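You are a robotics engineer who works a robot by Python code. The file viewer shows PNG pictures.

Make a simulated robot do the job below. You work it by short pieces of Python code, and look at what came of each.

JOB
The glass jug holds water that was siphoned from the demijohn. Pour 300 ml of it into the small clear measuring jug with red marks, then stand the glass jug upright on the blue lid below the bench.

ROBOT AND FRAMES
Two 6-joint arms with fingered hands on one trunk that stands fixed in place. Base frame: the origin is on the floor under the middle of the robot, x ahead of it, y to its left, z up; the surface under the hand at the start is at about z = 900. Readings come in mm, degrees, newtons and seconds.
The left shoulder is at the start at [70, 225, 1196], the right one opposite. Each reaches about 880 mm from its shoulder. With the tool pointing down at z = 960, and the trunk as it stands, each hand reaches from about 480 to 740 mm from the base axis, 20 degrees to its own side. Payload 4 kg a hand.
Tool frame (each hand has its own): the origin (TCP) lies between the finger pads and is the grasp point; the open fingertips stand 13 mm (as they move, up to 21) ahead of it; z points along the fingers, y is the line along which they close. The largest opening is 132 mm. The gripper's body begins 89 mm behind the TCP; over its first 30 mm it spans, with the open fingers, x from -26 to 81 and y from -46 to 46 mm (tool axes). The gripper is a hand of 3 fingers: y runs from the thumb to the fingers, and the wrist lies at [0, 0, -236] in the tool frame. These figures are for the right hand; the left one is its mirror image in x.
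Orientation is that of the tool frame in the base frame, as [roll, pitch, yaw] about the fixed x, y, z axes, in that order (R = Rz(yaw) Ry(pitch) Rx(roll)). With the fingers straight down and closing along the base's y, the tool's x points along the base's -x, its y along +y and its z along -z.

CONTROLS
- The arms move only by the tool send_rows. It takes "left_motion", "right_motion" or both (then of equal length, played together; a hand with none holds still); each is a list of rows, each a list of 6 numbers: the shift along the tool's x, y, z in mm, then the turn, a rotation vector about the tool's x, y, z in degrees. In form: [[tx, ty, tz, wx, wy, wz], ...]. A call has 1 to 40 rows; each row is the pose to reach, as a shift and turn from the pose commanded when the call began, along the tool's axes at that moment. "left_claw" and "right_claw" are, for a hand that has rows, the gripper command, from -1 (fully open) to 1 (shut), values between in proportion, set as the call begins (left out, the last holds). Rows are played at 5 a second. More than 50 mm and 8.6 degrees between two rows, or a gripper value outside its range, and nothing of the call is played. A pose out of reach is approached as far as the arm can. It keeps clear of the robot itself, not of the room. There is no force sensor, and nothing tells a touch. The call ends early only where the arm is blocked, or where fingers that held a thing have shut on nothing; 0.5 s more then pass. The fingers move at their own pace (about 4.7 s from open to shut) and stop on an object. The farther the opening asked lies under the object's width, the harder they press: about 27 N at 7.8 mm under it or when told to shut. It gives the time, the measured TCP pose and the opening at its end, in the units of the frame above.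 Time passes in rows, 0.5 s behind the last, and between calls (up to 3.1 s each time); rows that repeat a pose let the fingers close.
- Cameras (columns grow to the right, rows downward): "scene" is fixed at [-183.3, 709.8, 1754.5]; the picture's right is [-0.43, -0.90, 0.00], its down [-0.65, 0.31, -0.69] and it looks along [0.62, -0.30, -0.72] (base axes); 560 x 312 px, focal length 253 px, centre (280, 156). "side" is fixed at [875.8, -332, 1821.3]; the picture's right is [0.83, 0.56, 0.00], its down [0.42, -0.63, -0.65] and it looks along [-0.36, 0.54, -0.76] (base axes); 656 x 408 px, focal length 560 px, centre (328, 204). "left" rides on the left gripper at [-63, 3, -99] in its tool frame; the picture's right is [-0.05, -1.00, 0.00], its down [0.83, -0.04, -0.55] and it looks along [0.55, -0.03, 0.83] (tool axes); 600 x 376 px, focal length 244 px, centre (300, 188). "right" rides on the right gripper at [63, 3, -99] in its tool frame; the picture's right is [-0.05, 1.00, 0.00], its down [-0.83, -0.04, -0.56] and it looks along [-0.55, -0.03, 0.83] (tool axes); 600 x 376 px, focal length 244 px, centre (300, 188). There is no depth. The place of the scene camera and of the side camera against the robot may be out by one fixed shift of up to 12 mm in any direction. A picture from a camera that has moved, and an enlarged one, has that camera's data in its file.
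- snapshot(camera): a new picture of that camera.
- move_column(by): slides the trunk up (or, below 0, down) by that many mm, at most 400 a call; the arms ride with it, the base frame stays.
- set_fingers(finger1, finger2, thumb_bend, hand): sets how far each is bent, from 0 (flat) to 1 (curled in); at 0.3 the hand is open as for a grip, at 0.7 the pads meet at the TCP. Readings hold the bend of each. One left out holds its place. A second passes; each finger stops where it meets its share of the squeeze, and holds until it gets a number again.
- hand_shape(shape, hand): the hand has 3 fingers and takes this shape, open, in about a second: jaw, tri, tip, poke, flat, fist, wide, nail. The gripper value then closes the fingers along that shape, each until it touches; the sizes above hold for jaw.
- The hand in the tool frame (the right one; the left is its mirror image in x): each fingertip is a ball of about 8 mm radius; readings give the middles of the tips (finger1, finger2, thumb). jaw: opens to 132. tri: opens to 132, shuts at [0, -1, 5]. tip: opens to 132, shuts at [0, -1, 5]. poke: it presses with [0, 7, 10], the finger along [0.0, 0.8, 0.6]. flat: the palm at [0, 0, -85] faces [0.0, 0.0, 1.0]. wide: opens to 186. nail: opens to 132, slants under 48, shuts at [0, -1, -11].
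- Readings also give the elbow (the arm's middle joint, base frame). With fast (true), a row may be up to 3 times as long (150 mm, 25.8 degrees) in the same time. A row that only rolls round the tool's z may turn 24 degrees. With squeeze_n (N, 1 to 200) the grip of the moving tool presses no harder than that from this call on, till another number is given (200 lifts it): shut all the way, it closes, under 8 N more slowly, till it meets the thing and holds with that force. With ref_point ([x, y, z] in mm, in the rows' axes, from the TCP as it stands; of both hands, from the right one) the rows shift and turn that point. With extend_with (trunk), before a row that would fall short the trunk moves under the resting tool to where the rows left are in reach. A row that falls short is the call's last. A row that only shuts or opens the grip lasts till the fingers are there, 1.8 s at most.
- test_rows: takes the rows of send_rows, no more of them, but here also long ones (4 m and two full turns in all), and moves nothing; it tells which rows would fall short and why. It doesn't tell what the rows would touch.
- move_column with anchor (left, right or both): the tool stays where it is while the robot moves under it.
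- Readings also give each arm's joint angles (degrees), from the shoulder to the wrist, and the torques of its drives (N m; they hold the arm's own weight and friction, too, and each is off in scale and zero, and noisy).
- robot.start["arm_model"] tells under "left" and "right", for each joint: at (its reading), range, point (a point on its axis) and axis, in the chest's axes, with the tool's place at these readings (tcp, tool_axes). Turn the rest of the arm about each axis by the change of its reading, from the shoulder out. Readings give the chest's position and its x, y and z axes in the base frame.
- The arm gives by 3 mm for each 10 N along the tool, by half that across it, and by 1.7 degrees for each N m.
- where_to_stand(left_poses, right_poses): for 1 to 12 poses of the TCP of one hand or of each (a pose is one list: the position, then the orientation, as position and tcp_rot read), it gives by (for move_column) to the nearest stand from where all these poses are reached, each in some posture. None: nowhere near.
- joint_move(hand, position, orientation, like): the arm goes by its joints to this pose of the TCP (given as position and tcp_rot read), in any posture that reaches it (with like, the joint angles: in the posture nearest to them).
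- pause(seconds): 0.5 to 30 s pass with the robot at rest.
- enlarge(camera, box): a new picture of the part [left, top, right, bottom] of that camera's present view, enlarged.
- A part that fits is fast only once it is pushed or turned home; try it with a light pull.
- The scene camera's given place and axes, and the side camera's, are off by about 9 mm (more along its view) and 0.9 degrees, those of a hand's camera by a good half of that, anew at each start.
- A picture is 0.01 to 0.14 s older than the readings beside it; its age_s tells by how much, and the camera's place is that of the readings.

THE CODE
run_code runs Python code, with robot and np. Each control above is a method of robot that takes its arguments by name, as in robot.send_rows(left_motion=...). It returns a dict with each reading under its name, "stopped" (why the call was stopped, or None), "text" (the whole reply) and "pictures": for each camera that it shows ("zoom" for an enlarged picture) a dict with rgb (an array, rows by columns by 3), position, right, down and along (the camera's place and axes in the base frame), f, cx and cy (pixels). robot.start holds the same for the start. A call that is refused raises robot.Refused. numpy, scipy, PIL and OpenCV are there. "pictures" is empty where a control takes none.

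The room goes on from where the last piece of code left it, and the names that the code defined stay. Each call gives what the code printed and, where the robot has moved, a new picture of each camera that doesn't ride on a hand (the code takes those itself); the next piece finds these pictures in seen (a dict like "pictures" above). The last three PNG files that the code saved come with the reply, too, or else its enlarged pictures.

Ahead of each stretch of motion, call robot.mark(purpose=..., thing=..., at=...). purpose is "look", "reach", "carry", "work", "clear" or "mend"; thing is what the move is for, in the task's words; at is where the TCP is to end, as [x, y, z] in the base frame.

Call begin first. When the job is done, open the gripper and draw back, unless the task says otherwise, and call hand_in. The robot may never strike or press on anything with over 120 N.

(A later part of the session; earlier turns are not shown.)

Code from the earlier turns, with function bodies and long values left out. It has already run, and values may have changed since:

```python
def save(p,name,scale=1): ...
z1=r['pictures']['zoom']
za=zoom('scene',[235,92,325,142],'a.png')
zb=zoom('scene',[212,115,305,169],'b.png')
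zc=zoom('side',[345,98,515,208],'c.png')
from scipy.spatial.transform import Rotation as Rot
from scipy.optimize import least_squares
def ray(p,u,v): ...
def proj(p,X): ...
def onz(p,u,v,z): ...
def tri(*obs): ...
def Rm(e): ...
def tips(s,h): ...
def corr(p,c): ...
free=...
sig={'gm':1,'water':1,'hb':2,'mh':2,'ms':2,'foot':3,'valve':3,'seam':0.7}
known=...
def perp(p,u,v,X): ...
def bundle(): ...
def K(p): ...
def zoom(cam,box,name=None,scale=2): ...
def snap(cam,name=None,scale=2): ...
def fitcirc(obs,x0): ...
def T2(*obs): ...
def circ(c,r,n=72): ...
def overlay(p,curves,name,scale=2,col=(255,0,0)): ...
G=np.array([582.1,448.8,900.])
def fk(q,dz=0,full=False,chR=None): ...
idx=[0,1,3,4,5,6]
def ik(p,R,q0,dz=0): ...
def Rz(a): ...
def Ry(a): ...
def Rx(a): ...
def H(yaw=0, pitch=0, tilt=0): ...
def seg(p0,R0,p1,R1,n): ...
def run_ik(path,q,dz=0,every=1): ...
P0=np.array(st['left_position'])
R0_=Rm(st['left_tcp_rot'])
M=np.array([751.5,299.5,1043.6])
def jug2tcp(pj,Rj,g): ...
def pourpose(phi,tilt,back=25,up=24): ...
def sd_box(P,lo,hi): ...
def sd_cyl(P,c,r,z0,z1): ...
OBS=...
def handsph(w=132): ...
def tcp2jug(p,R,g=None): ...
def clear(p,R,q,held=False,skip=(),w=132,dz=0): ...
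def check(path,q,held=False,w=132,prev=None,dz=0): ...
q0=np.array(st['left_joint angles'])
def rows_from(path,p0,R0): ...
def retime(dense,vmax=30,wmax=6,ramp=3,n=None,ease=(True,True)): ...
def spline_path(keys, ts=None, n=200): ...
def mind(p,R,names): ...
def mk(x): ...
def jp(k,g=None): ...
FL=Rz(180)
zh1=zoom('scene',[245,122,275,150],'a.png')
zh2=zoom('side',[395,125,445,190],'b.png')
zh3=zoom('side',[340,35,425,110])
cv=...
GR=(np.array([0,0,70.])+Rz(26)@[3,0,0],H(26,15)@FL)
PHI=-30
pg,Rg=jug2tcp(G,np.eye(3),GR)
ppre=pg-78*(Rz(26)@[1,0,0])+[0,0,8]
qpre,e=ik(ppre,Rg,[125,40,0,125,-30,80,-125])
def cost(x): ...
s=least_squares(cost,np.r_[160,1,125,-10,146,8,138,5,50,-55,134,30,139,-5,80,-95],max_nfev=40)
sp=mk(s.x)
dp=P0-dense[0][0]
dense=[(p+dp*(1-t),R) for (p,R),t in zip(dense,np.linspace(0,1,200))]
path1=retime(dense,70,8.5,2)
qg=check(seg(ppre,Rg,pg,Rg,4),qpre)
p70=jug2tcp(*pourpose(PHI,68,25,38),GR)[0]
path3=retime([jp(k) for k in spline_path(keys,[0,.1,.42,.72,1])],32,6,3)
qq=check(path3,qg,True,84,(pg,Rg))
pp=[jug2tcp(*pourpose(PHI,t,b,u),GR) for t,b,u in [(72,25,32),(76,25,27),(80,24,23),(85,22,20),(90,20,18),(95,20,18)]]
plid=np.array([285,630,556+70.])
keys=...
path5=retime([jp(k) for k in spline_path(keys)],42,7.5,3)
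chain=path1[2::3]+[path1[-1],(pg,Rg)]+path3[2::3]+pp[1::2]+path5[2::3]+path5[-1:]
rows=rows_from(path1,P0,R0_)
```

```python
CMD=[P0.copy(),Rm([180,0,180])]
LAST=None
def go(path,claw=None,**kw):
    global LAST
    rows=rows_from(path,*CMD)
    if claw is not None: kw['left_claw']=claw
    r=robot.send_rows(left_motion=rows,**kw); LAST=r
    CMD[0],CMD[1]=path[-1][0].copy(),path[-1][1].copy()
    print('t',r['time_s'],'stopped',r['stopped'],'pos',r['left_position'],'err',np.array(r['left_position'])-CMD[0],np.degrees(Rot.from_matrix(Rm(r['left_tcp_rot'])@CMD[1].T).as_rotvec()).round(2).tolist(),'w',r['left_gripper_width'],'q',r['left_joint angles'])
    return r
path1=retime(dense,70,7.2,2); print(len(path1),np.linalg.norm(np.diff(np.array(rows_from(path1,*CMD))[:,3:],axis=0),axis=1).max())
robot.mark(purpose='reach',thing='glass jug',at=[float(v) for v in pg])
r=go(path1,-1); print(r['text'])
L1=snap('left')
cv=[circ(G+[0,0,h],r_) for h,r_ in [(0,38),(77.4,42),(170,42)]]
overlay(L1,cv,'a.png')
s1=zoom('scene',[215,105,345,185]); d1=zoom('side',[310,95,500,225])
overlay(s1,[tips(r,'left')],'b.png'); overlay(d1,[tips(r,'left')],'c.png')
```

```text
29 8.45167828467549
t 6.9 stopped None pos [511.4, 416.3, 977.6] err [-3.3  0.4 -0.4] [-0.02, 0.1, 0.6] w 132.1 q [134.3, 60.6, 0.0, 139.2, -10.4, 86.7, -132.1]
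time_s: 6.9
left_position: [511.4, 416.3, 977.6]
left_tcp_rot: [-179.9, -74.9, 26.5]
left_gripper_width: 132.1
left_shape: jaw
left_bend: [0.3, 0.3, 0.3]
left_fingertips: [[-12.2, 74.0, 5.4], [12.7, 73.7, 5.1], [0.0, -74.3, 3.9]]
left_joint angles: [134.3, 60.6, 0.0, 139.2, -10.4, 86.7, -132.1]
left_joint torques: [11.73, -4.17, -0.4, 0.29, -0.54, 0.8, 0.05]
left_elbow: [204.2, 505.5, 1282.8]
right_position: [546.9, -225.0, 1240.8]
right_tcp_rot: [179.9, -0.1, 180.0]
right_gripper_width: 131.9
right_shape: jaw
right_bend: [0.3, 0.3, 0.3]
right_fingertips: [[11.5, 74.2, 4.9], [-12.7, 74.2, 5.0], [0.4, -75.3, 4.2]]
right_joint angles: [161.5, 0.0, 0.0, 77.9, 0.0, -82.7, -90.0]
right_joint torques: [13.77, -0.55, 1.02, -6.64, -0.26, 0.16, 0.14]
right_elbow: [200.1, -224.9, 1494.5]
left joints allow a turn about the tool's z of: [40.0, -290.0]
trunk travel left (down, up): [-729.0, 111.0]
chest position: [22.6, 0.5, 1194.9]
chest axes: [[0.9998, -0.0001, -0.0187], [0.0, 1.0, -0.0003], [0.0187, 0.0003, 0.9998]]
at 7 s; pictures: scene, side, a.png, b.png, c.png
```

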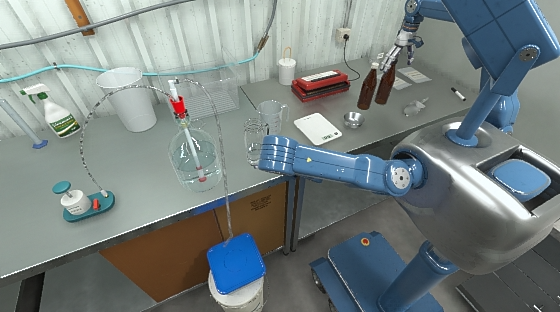

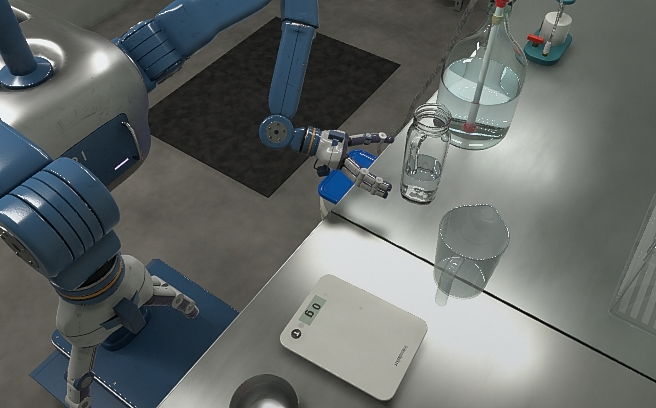

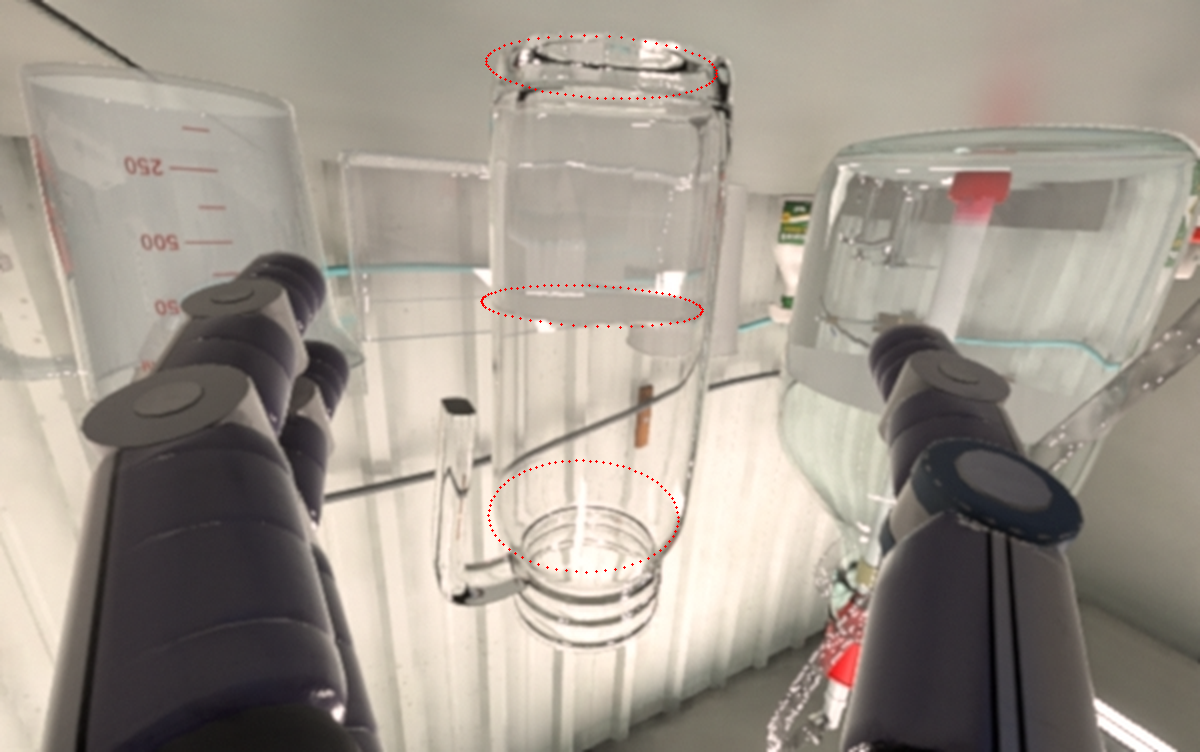

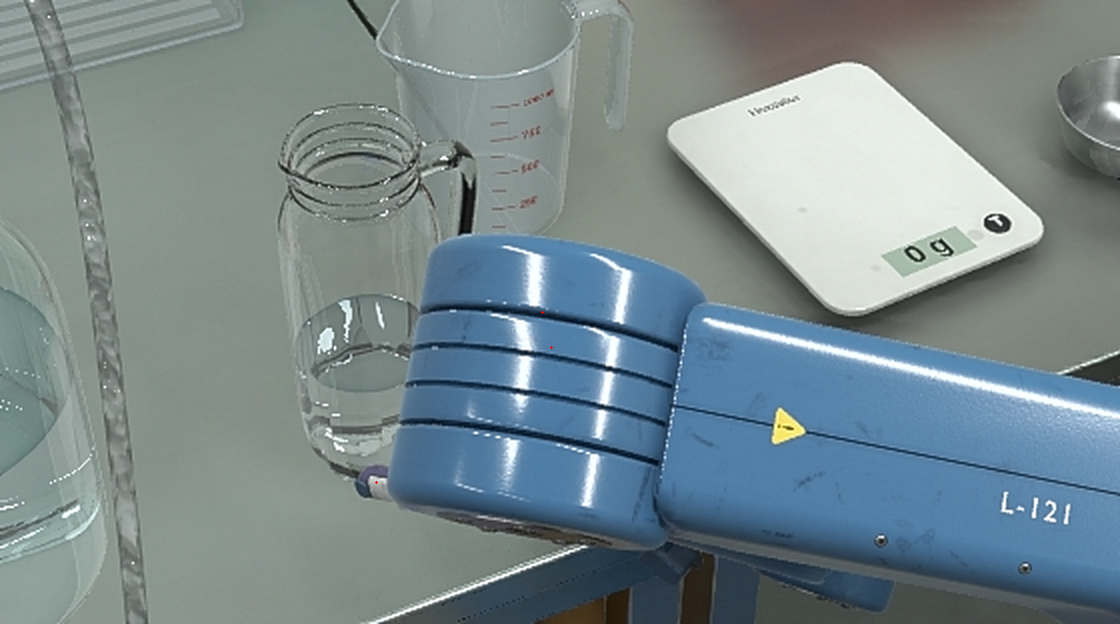

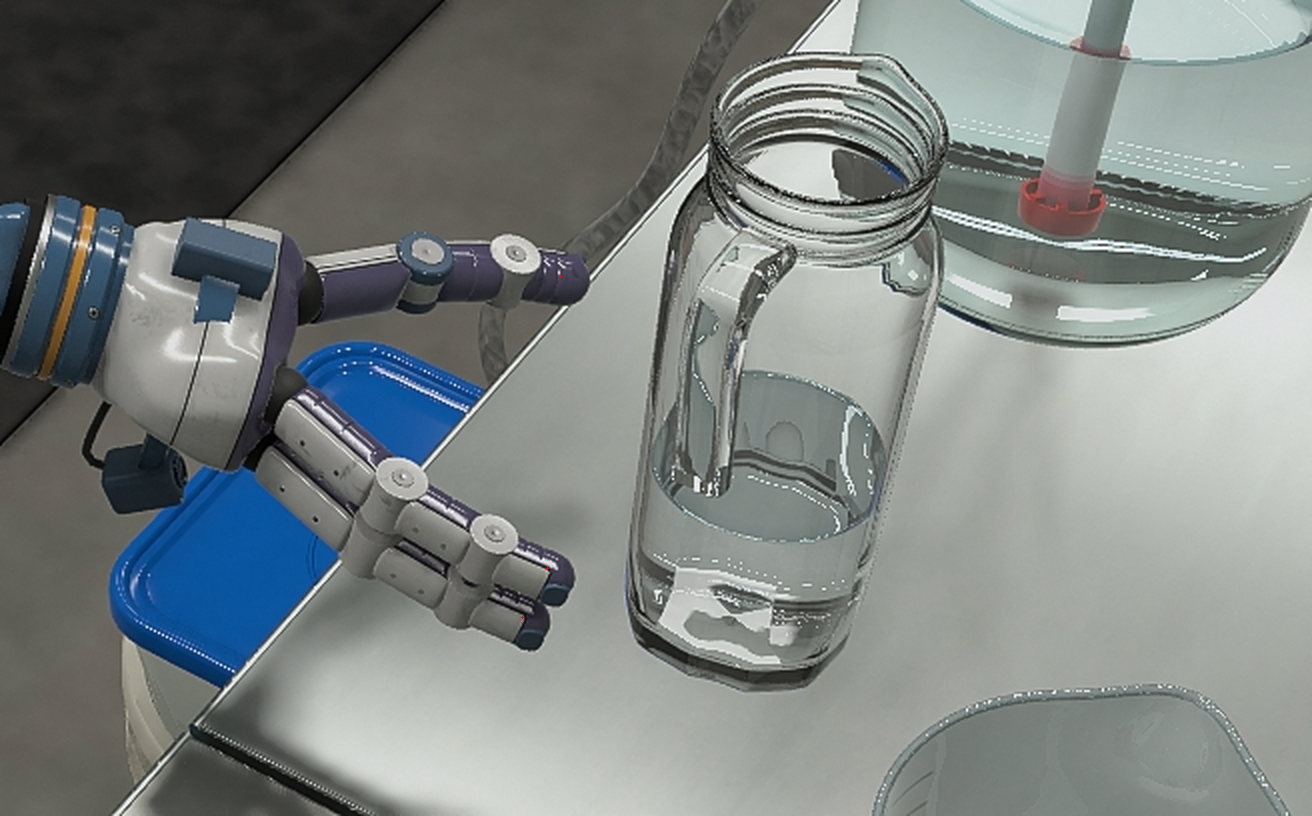

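```python
r1=LAST
l1a=zoom('left',[0,20,200,190],'a.png'); l1b=zoom('left',[200,170,400,335],'b.png'); l1c=zoom('left',[200,5,400,175],'c.png')
```

```text
at 7 s; pictures: a.png, b.png, c.png
```

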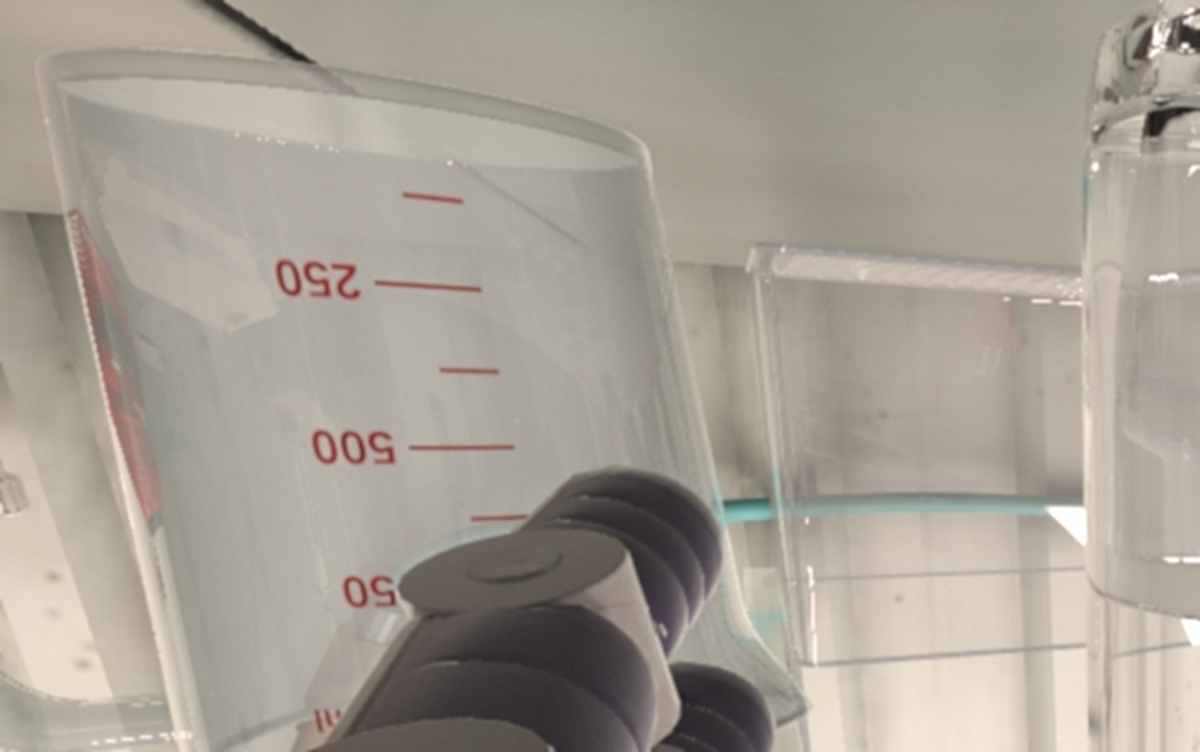

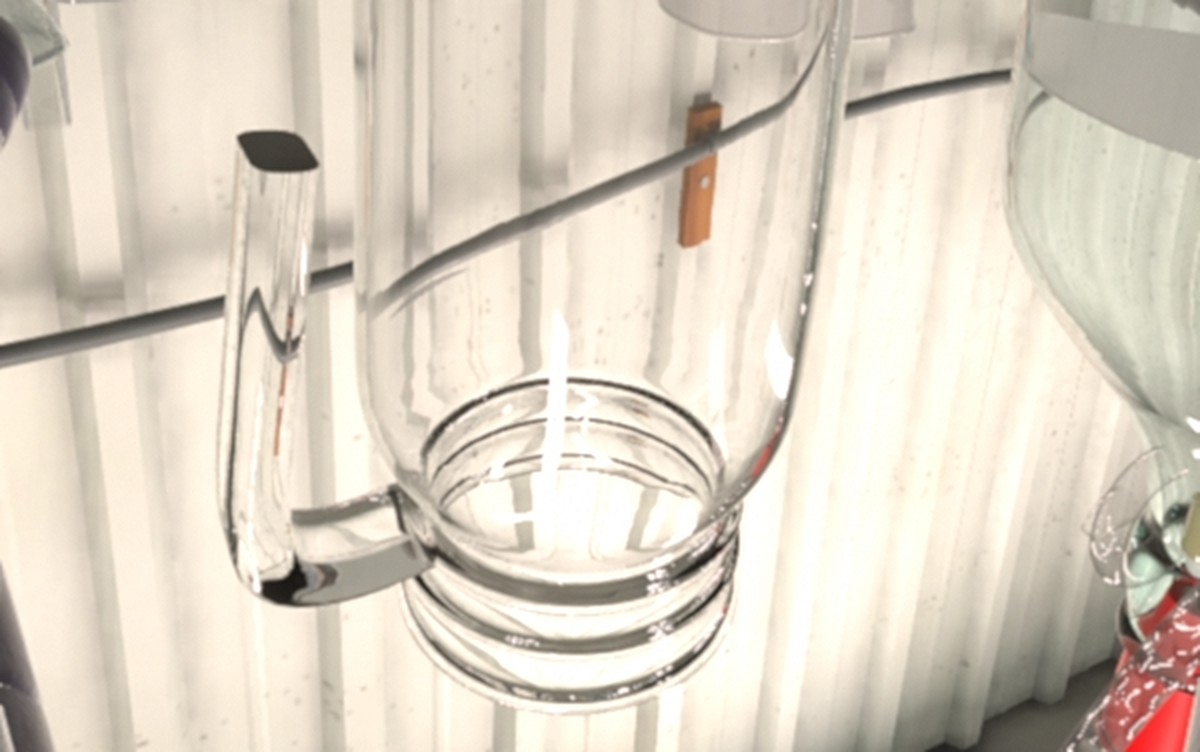

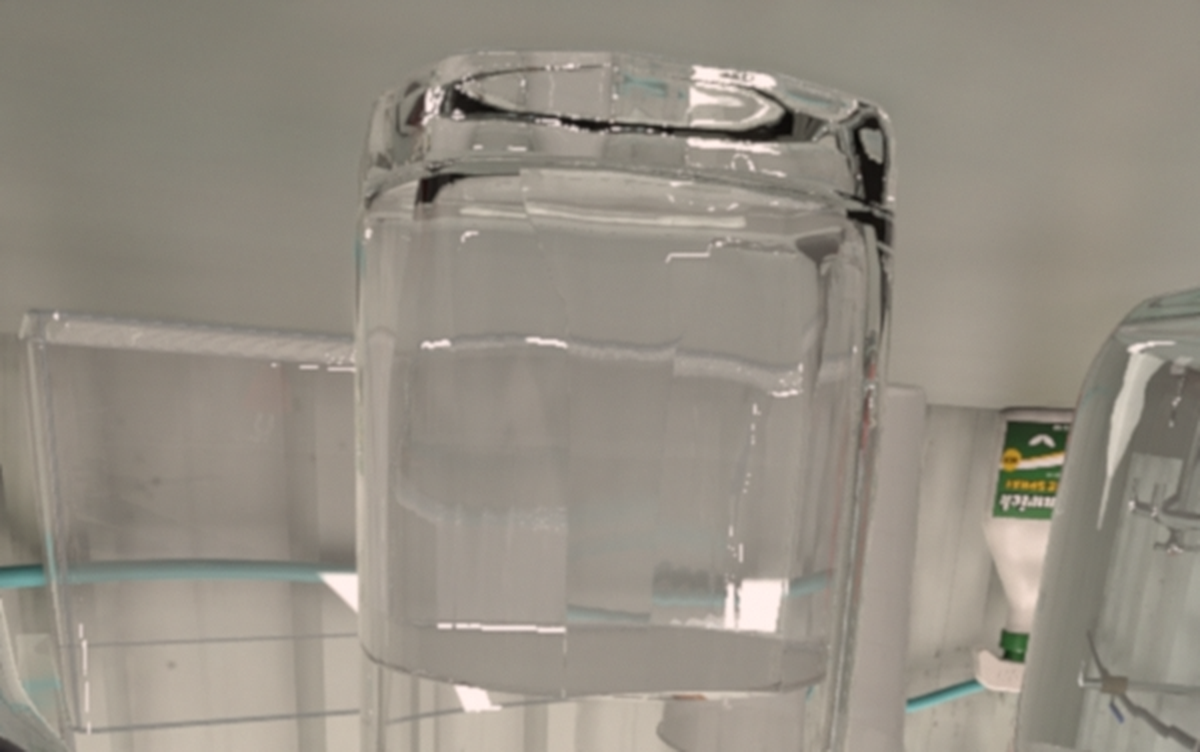

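```python
free.update({
'm125':[(l1a,463,201),(zh1,812,271)],'m125r':[(l1a,403,195),(zh1,851,267)],
'm250':[(l1a,482,289),(zh1,811,220)],'m250r':[(l1a,375,283),(zh1,882,210)],
'm375':[(l1a,499,372),(zh1,810,170)],'m500':[(l1a,515,447),(zh1,809,120)],'m500r':[(l1a,410,448),(zh1,884,110)],
'hb':[(l1b,277,151),(zh1,713,385),(zh2,560,592)],
'ms':[(za,268,236),(z1,770,410),(l1a,805,708)],
'water':[(zb,523,392),(zc,605,516),(l1c,602,660)],
})
sig.update({'hb':0.7,'ms':1,'water':0.7})
t1=tips(r1,'left')
known+=[(d1,528,626,t1[0],1.2),(d1,552,577,t1[1],1.2),(d1,566,277,t1[2],1.2),(s1,376,484,t1[2],1.5)]
import builtins
CC=bundle()
def silh(p,pts_l,pts_r,c):
    # signed horizontal distance of silhouette rays from the axis at c
    out=[]
    for u,v in pts_l+pts_r:
        o,d=ray(K(p),u/2,v/2); n=np.array([-d[1],d[0]])/np.linalg.norm(d[:2]); t=(np.array(c)-o[:2])@d[:2]/(d[:2]@d[:2])
        out.append((round(float((o[:2]-c)@n),1),round(float(o[2]+t*d[2]))))
    return out
print(silh(l1c,[(358,260),(356,450),(360,650)],[(893,260),(880,450),(858,650)],G[:2]))
print(silh(l1b,[(355,100),(356,330)],[(840,100),(808,330)],G[:2]))
print(silh(l1a,[(40,80),(110,400),(175,740)],[(650,170),(695,400),(728,570)],M[:2]))
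print('g rim',fitcirc([(zb,[(500,38),(601,100),(500,163),(570,55),(570,145),(430,58)]),(zc,[(535,125),(680,222),(817,150),(570,185),(780,200),(570,66)])],[582,449,1117,37]))
print('m rim',fitcirc([(za,[(440,110),(592,195),(440,289),(545,133),(545,261),(340,131)]),(z1,[(582,490),(706,602),(832,525),(620,568),(800,580),(615,430)])],[752,300,1042,58]))
print('spout',T2((zb,392,128),(zc,745,45)))
```

```text
scene [6.21, -2.93, 1.77, 0.41, 0.43, -0.3]
side [4.76, 7.37, 6.78, 0.06, -0.59, -0.42]
left [-2.88, -0.24, 0.61, -0.59, 0.14, 0.2]
right [-0.02, 3.14, 2.03, -0.29, 0.47, 0.44]
TL [574.7 105.  919.3] [np.float64(0.4), np.float64(0.4), np.float64(0.3), np.float64(1.0)]
TR [578.7  45.7 918.5] [np.float64(0.1), np.float64(0.1), np.float64(0.2), np.float64(0.3)]
BR [555.   44.  918.4] [np.float64(0.3), np.float64(0.1), np.float64(0.2), np.float64(0.4)]
BL [550.8 103.5 918.7] [np.float64(0.1), np.float64(0.1), np.float64(0.0), np.float64(0.1)]
spot [634.8 127.1 918.2] [np.float64(0.0), np.float64(0.4), np.float64(0.2), np.float64(0.4)]
seam [453.8 297.7 900.6] [np.float64(0.3), np.float64(0.5), np.float64(0.2)]
gm [ 580.7  449.  1118.3] [np.float64(0.3), np.float64(0.3)]
water [579.8 449.8 978.9] [np.float64(0.5), np.float64(1.0), np.float64(0.9)]
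hb [ 581.   393.8 1012.9] [np.float64(0.6), np.float64(0.5), np.float64(0.2)]
mh [749.2 208.8 937.1] [np.float64(1.5), np.float64(1.5)]
ms [ 752.1  371.  1044.9] [np.float64(0.2), np.float64(1.0), np.float64(1.1)]
foot [580.8 700.4 901.4] [np.float64(1.9), np.float64(1.9)]
valve [ 589.2 1084.9  946.8] [np.float64(1.7), np.float64(1.7)]
m125 [702.8 318.9 919.7] [np.float64(0.1), np.float64(0.1)]
m125r [700.3 310.3 919.7] [np.float64(0.1), np.float64(0.1)]
m250 [701.7 319.4 935.7] [np.float64(0.1), np.float64(0.1)]
m250r [698.  303.5 935.8] [np.float64(0.0), np.float64(0.0)]
m375 [700.4 319.9 951.4] [np.float64(0.0), np.float64(0.0)]
m500 [699.7 320.2 966.2] [np.float64(0.0), np.float64(0.0)]
m500r [695.9 303.7 966.2] [np.float64(0.1), np.float64(0.1)]
[np.float64(1.2), np.float64(1.3), np.float64(1.6), np.float64(1.6), np.float64(0.8), np.float64(2.5), np.float64(2.0), np.float64(1.4), np.float64(0.3), np.float64(1.6), np.float64(1.3), np.float64(1.0), np.float64(1.1), np.float64(0.9), np.float64(2.1), np.float64(0.9)] 33.51324324055184
[(-38.4, 919), (-39.3, 947), (-39.5, 979), (43.7, 916), (45.3, 943), (45.8, 974)]
[(-39.9, 1010), (-40.8, 1056), (45.4, 1006), (44.9, 1051)]
[(-49.5, 903), (-53.1, 960), (-59.0, 1032), (50.6, 905), (53.5, 958), (55.8, 1003)]
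g rim (array([ 580.8,  449. , 1118.5,   35. ]), np.float64(0.972944161785847))
m rim (array([ 750.1,  300.5, 1043.8,   59.5]), np.float64(1.8355901439365923))
spout (array([ 580.4,  488.4, 1119.5]), array([0.5, 0.5]))
at 7 s; pictures: none, as the robot has not moved
```

```python
G=np.array([580.5,450.3,900.7]); M=np.array([750.1,300.5,1043.8]); LIP=np.array([0,39,218.])
CMD[0]=np.array([511.2,416.9,977.8])
GR=(np.array([0,0,71.])+Rz(26)@[2,0,0],H(26,15)@FL)
pg,Rg=jug2tcp(G,np.eye(3),GR)
pa=retime([(CMD[0].copy(),CMD[1].copy())]+seg(CMD[0],CMD[1],pg,Rg,20),18,6,2)
r=go(pa,-0.7)
r=go([(pg,Rg)],1)
print(r['text'])
L2=snap('left','a.png')
d2=zoom('side',[350,95,500,215],'b.png')
```

```text
t 8.8 stopped None pos [580.2, 450.3, 973.2] err [-2.1 -0.9  1.5] [-0.07, -0.15, 0.02] w 110.1 q [132.0, 49.2, 0.0, 125.0, -5.4, 75.0, -121.1]
t 10.9 stopped None pos [580.6, 450.5, 973.2] err [-1.7 -0.7  1.5] [-0.07, -0.15, 0.02] w 75.6 q [132.1, 49.3, 0.0, 124.9, -5.5, 74.9, -121.2]
time_s: 10.9
left_position: [580.6, 450.5, 973.2]
left_tcp_rot: [179.5, -75.1, 26.5]
left_gripper_width: 75.6
left_shape: jaw
left_bend: [0.47, 0.47, 0.47]
left_fingertips: [[-12.4, 46.3, 5.4], [12.0, 44.4, 4.5], [0.2, -49.8, 4.1]]
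left_joint angles: [132.1, 49.3, 0.0, 124.9, -5.5, 74.9, -121.2]
left_joint torques: [15.3, -4.26, -0.42, -1.51, -0.18, 1.4, 0.03]
left_elbow: [245.1, 470.6, 1314.9]
right_position: [547.4, -225.4, 1240.5]
right_tcp_rot: [179.9, -0.1, 180.0]
right_gripper_width: 131.9
right_shape: jaw
right_bend: [0.3, 0.3, 0.3]
right_fingertips: [[11.5, 74.2, 4.9], [-12.7, 74.2, 5.0], [0.4, -75.3, 4.2]]
right_joint angles: [161.5, 0.0, 0.0, 77.9, 0.0, -82.7, -90.0]
right_joint torques: [13.54, 0.09, 1.1, -6.59, -0.28, 0.09, 0.19]
right_elbow: [200.1, -224.9, 1494.5]
left joints allow a turn about the tool's z of: [50.0, -280.0]
trunk travel left (down, up): [-729.0, 111.0]
chest position: [23.1, 0.2, 1194.9]
chest axes: [[0.9998, 0.0, -0.0192], [0.0, 1.0, 0.0], [0.0192, 0.0, 0.9998]]
at 11 s; pictures: scene, side, a.png, b.png
```

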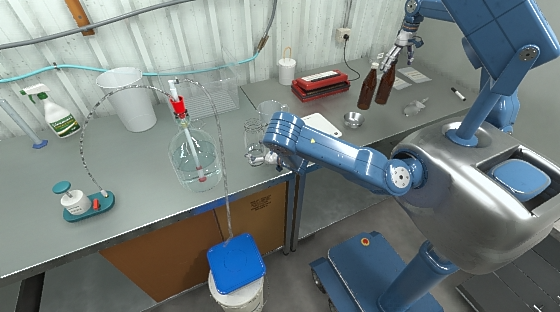

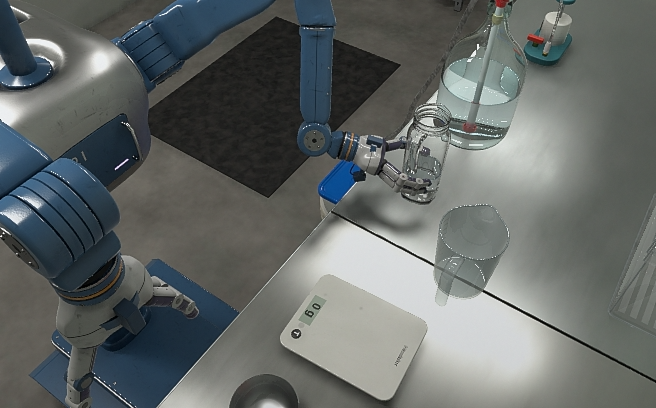

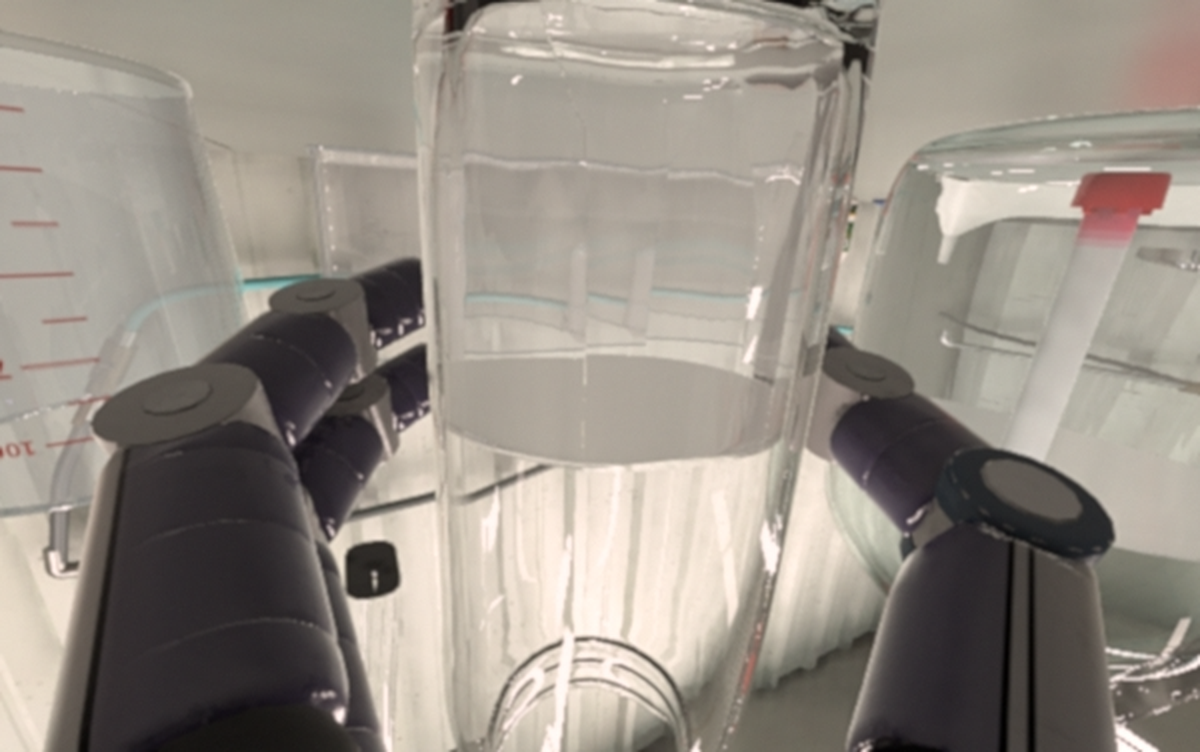

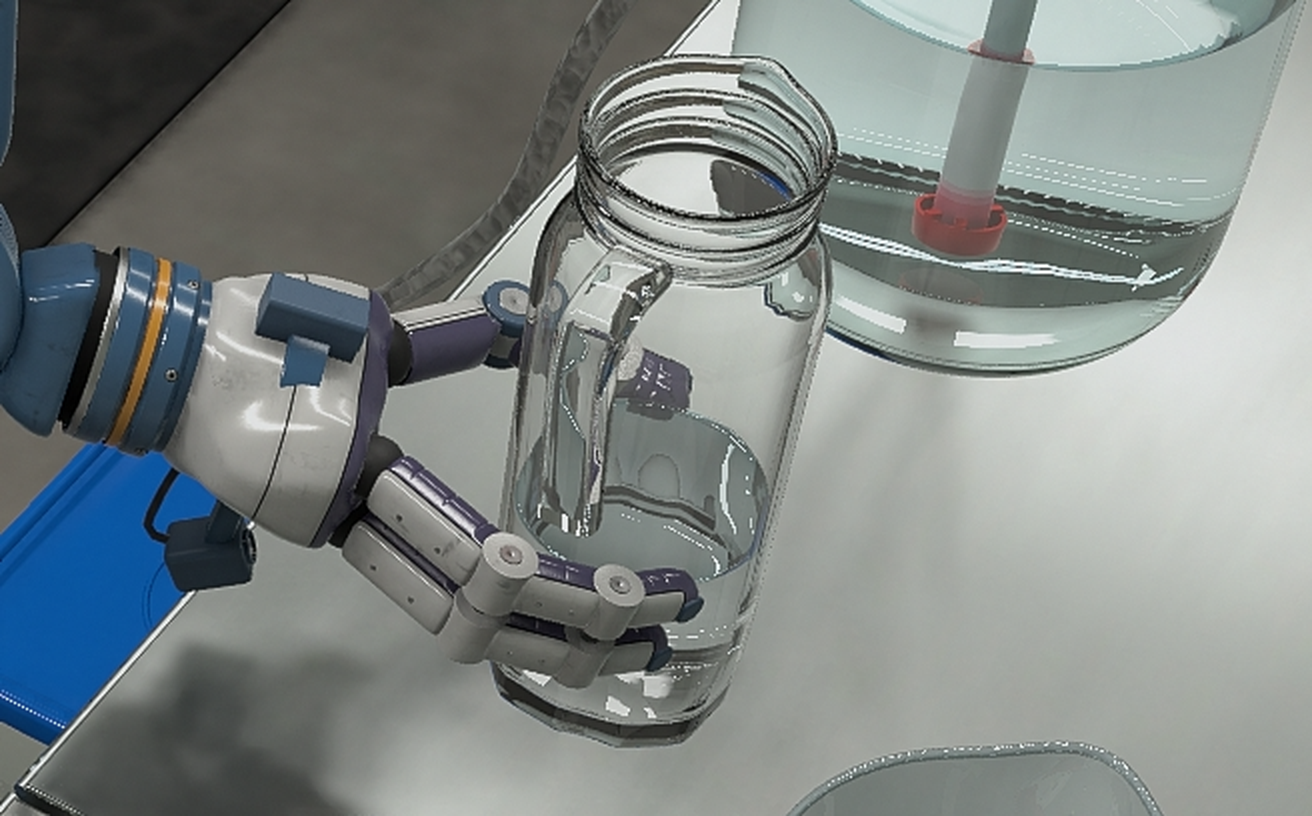

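```python
r2=LAST
s2=zoom('scene',[228,110,290,170])
print('rim',fitcirc([(d2,[(578,140),(705,220),(837,155),(610,190),(805,198),(612,80)]),],[582,449,1118.5,35]))
print([onz(K(d2),u/2,v/2,1118.5) for u,v in [(578,140),(837,155),(707,138),(768,58)]],[onz(K(d1),u/2,v/2,1118.5) for u,v in [(710,128),(949,143),(830,129),(887,56)]])
robot.mark(purpose='carry',thing='glass jug',at=[665.,147.,1061.])
pl=pg+[0,-8,45]
r=go(retime([(pg,Rg)]+[jp(k) for k in spline_path([[*pg,0,0],[*(pg+[0,-1,22]),0,0],[*pl,0,0]])],15,6,2),1)
print(r['left_fingertips'],r['left_joint torques'])
L3=snap('left','a.png')
d3=zoom('side',[350,80,500,215])
def jugcurves(pj,Rj):
    cv=[circ([0,0,h],r_,48) for h,r_ in [(0,37),(170,42.3),(218,35)]]+[np.array([LIP,[0.3,-55.7,112.2]])]
    return [c@Rj.T+pj for c in cv]
def pose(r): return np.array(r['left_position']),Rm(r['left_tcp_rot'])
p_,R_=pose(r2); GRm=(p_-G,R_)
overlay(d3,jugcurves(*tcp2jug(*pose(r),GRm)),'b.png')
```

```text
rim (array([ 880.4, -330.4, 1811.4,    0. ]), np.float64(1.5770066798793405e-05))
[array([ 551. ,  428.5, 1118.5]), array([ 612.9,  463.1, 1118.5]), array([ 580.1,  449.3, 1118.5]), array([ 578.2,  489.7, 1118.5])] [array([ 550.9,  429.1, 1118.5]), array([ 613. ,  463.3, 1118.5]), array([ 580.8,  448.9, 1118.5]), array([ 579.3,  489.1, 1118.5])]
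t 13.1 stopped None pos [583.0, 442.8, 1015.6] err [ 0.7 -0.4 -1.1] [-0.07, -0.03, 0.11] w 75.5 q [142.7, 54.1, 0.0, 129.4, -1.5, 72.2, -131.1]
[[-12.4, 46.3, 5.4], [12.0, 44.4, 4.5], [0.2, -49.8, 4.1]] [20.03, -5.96, -0.48, -2.07, -1.41, 2.59, 0.01]
at 13 s; pictures: scene, side, a.png, b.png
```

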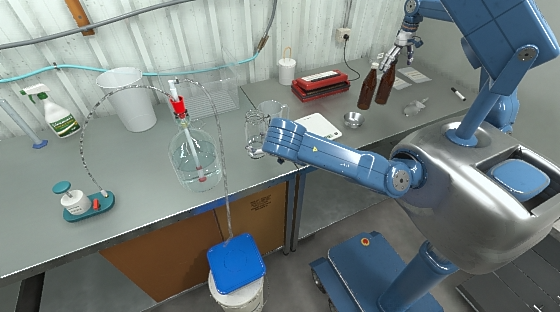

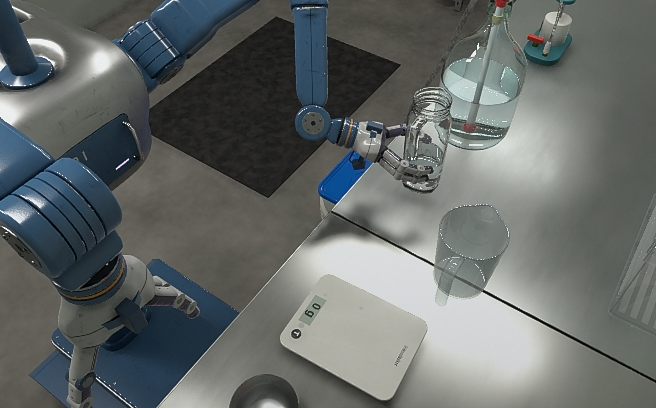

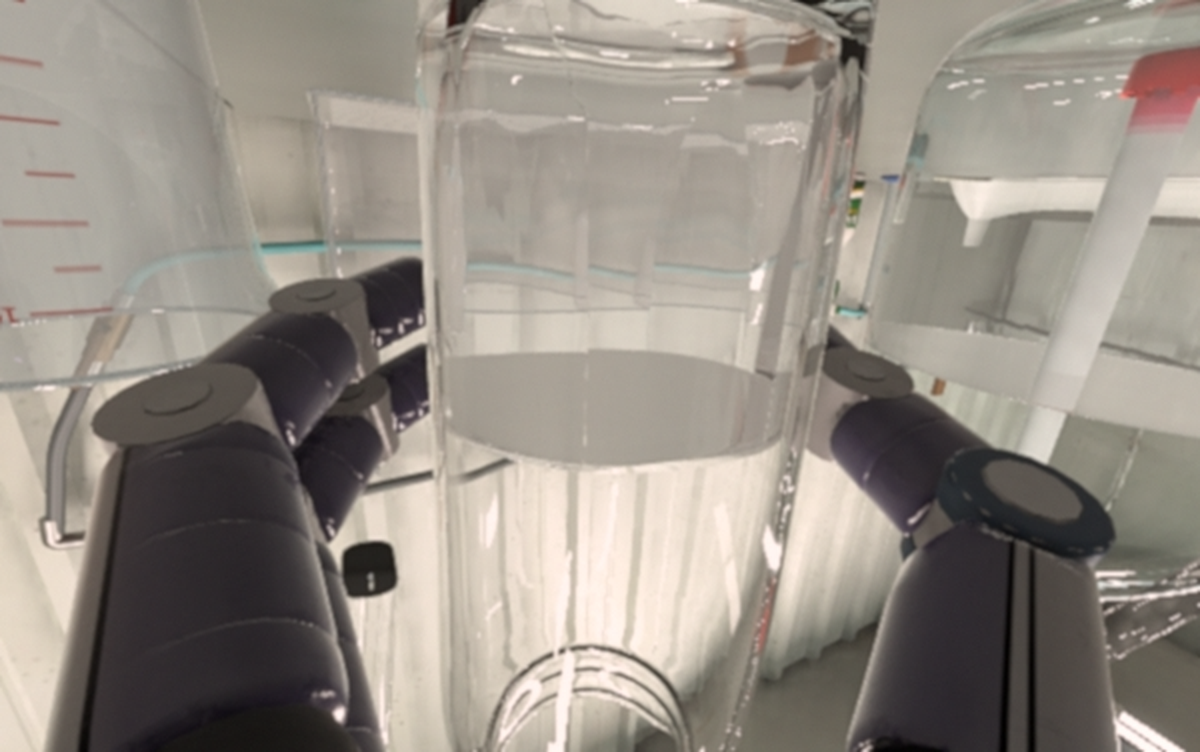

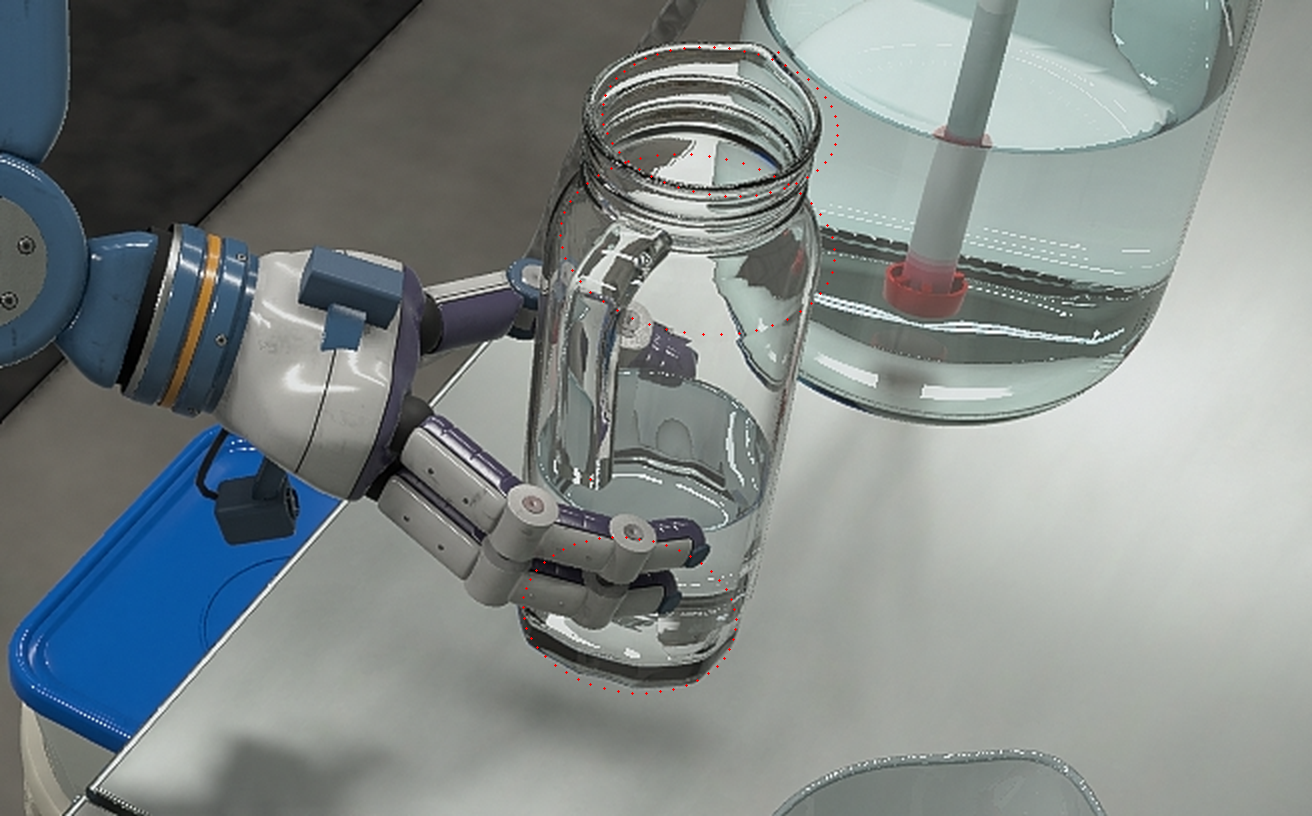

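```python
r3=LAST
GR=(np.array([0,0,72.5]),H(26,15)@FL)
p60=jug2tcp(*pourpose(PHI,62,27,48),GR)[0]; print(p60)
keys=[[*CMD[0],0,0],[594,300,1040,-16,6],[633,192,1050,-30,29],[*p60,PHI,62]]
path3=retime([jp(k) for k in spline_path(keys,[0,.36,.69,1])],30,5.5,3)
qq=check(path3,np.array(LAST['left_joint angles']),True,84,tuple(CMD))
t=robot.test_rows(left_motion=rows_from(path3,*CMD))['text']; print(t)
if t.startswith('every'):
    r=go(path3,1); print(r['left_fingertips'])
    L4=snap('left'); d4=zoom('side',[350,150,550,310]); s4=zoom('scene',[235,70,345,142])
    cv=jugcurves(*tcp2jug(*pose(r),GRm))+[circ(M,59.5)]
    overlay(L4,cv,'a.png'); overlay(d4,cv,'b.png'); overlay(s4,cv,'c.png')
```

```text
[ 663.2  150.  1057.9]
0 [ 582.  439. 1017.] [ 143.   55.  130.   -2.   72. -132.] e0 dq1 step 4 0.4 | bench 45 demi 94 meas 99
1 [ 582.  427. 1020.] [ 143.   52.  131.   -1.   73. -130.] e0 dq3 step 13 1.3 | bench 47 meas 93 demi 106
2 [ 583.  406. 1024.] [ 143.   48.  133.   -1.   73. -126.] e0 dq4 step 21 2.2 | bench 51 meas 84 demi 125
3 [ 585.  381. 1028.] [ 143.   42.  134.   -0.   73. -122.] e0 dq6 step 25 2.8 | bench 55 meas 76 demi 149
4 [ 587.  357. 1032.] [ 143.   36.  135.    0.   72. -116.] e0 dq6 step 25 2.9 | bench 58 meas 70 scale 155
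5 [ 590.  334. 1036.] [ 143.   30.  136.    1.   71. -111.] e0 dq6 step 24 3.0 | bench 61 meas 61 scale 133
6 [ 593.  311. 1039.] [ 143.   25.  137.    0.   69. -105.] e0 dq6 step 24 3.1 | meas 56 bench 63 scale 112
7 [ 596.  288. 1041.] [ 144.   20.  137.   -0.   67. -100.] e0 dq6 step 23 3.3 | meas 51 bench 65 scale 93
8 [ 601.  269. 1043.] [145.  16. 136.  -2.  64. -94.] e0 dq5 step 20 3.8 | meas 50 bench 66 scale 79
9 [ 607.  251. 1045.] [146.  14. 135.  -5.  60. -89.] e0 dq5 step 19 4.1 | meas 48 bench 66 scale 70
10 [ 613.  234. 1046.] [146.  12. 134.  -8.  56. -83.] e0 dq6 step 18 4.2 | meas 48 scale 65 bench 66
11 [ 620.  219. 1047.] [147.  11. 132. -12.  53. -77.] e0 dq6 step 17 4.4 | meas 48 scale 61 bench 66
12 [ 626.  205. 1048.] [147.   9. 130. -16.  49. -70.] e0 dq7 step 16 4.5 | meas 48 scale 56 bench 67
13 [ 633.  192. 1050.] [147.   7. 128. -19.  46. -61.] e0 dq8 step 14 4.7 | meas 48 scale 52 bench 68
14 [ 639.  182. 1051.] [148.   6. 126. -23.  43. -53.] e0 dq9 step 12 4.9 | meas 47 scale 51 bench 70
15 [ 644.  173. 1053.] [148.   5. 124. -27.  40. -44.] e0 dq9 step 10 5.0 | meas 47 scale 52 bench 72
16 [ 649.  166. 1054.] [148.   5. 122. -32.  38. -35.] e0 dq9 step 9 5.1 | meas 43 scale 55 bench 75
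17 [ 653.  159. 1055.] [147.   6. 120. -38.  36. -26.] e0 dq9 step 8 5.1 | meas 39 scale 58 bench 78
18 [ 657.  154. 1056.] [147.   7. 118. -44.  35. -17.] e0 dq9 step 7 5.2 | meas 33 scale 62 bench 82
19 [ 661.  152. 1057.] [146.   8. 116. -50.  35.  -9.] e0 dq8 step 4 4.4 | meas 28 scale 66 bench 86
20 [ 663.  150. 1058.] [146.   9. 115. -53.  34.  -4.] e0 dq5 step 2 2.6 | meas 24 scale 68 bench 88
21 [ 663.  150. 1058.] [146.   9. 115. -54.  34.  -2.] e0 dq2 step 1 0.9 | meas 23 scale 69 bench 89
every row is in reach
left fingertips at the last pose, as now bent (base frame): [[666.0, 112.0, 1087.0], [682.0, 129.0, 1095.0], [657.0, 176.0, 1017.0]]
t 18.0 stopped None pos [662.3, 150.2, 1057.1] err [-0.9  0.2 -0.8] [0.02, 0.15, 0.04] w 74.6 q [145.4, 8.6, 0.0, 114.5, -54.2, 34.4, -2.0]
[[-12.4, 44.6, 5.4], [12.1, 44.0, 4.3], [0.0, -50.4, 4.5]]
at 18 s; pictures: scene, side, a.png, b.png, c.png
```

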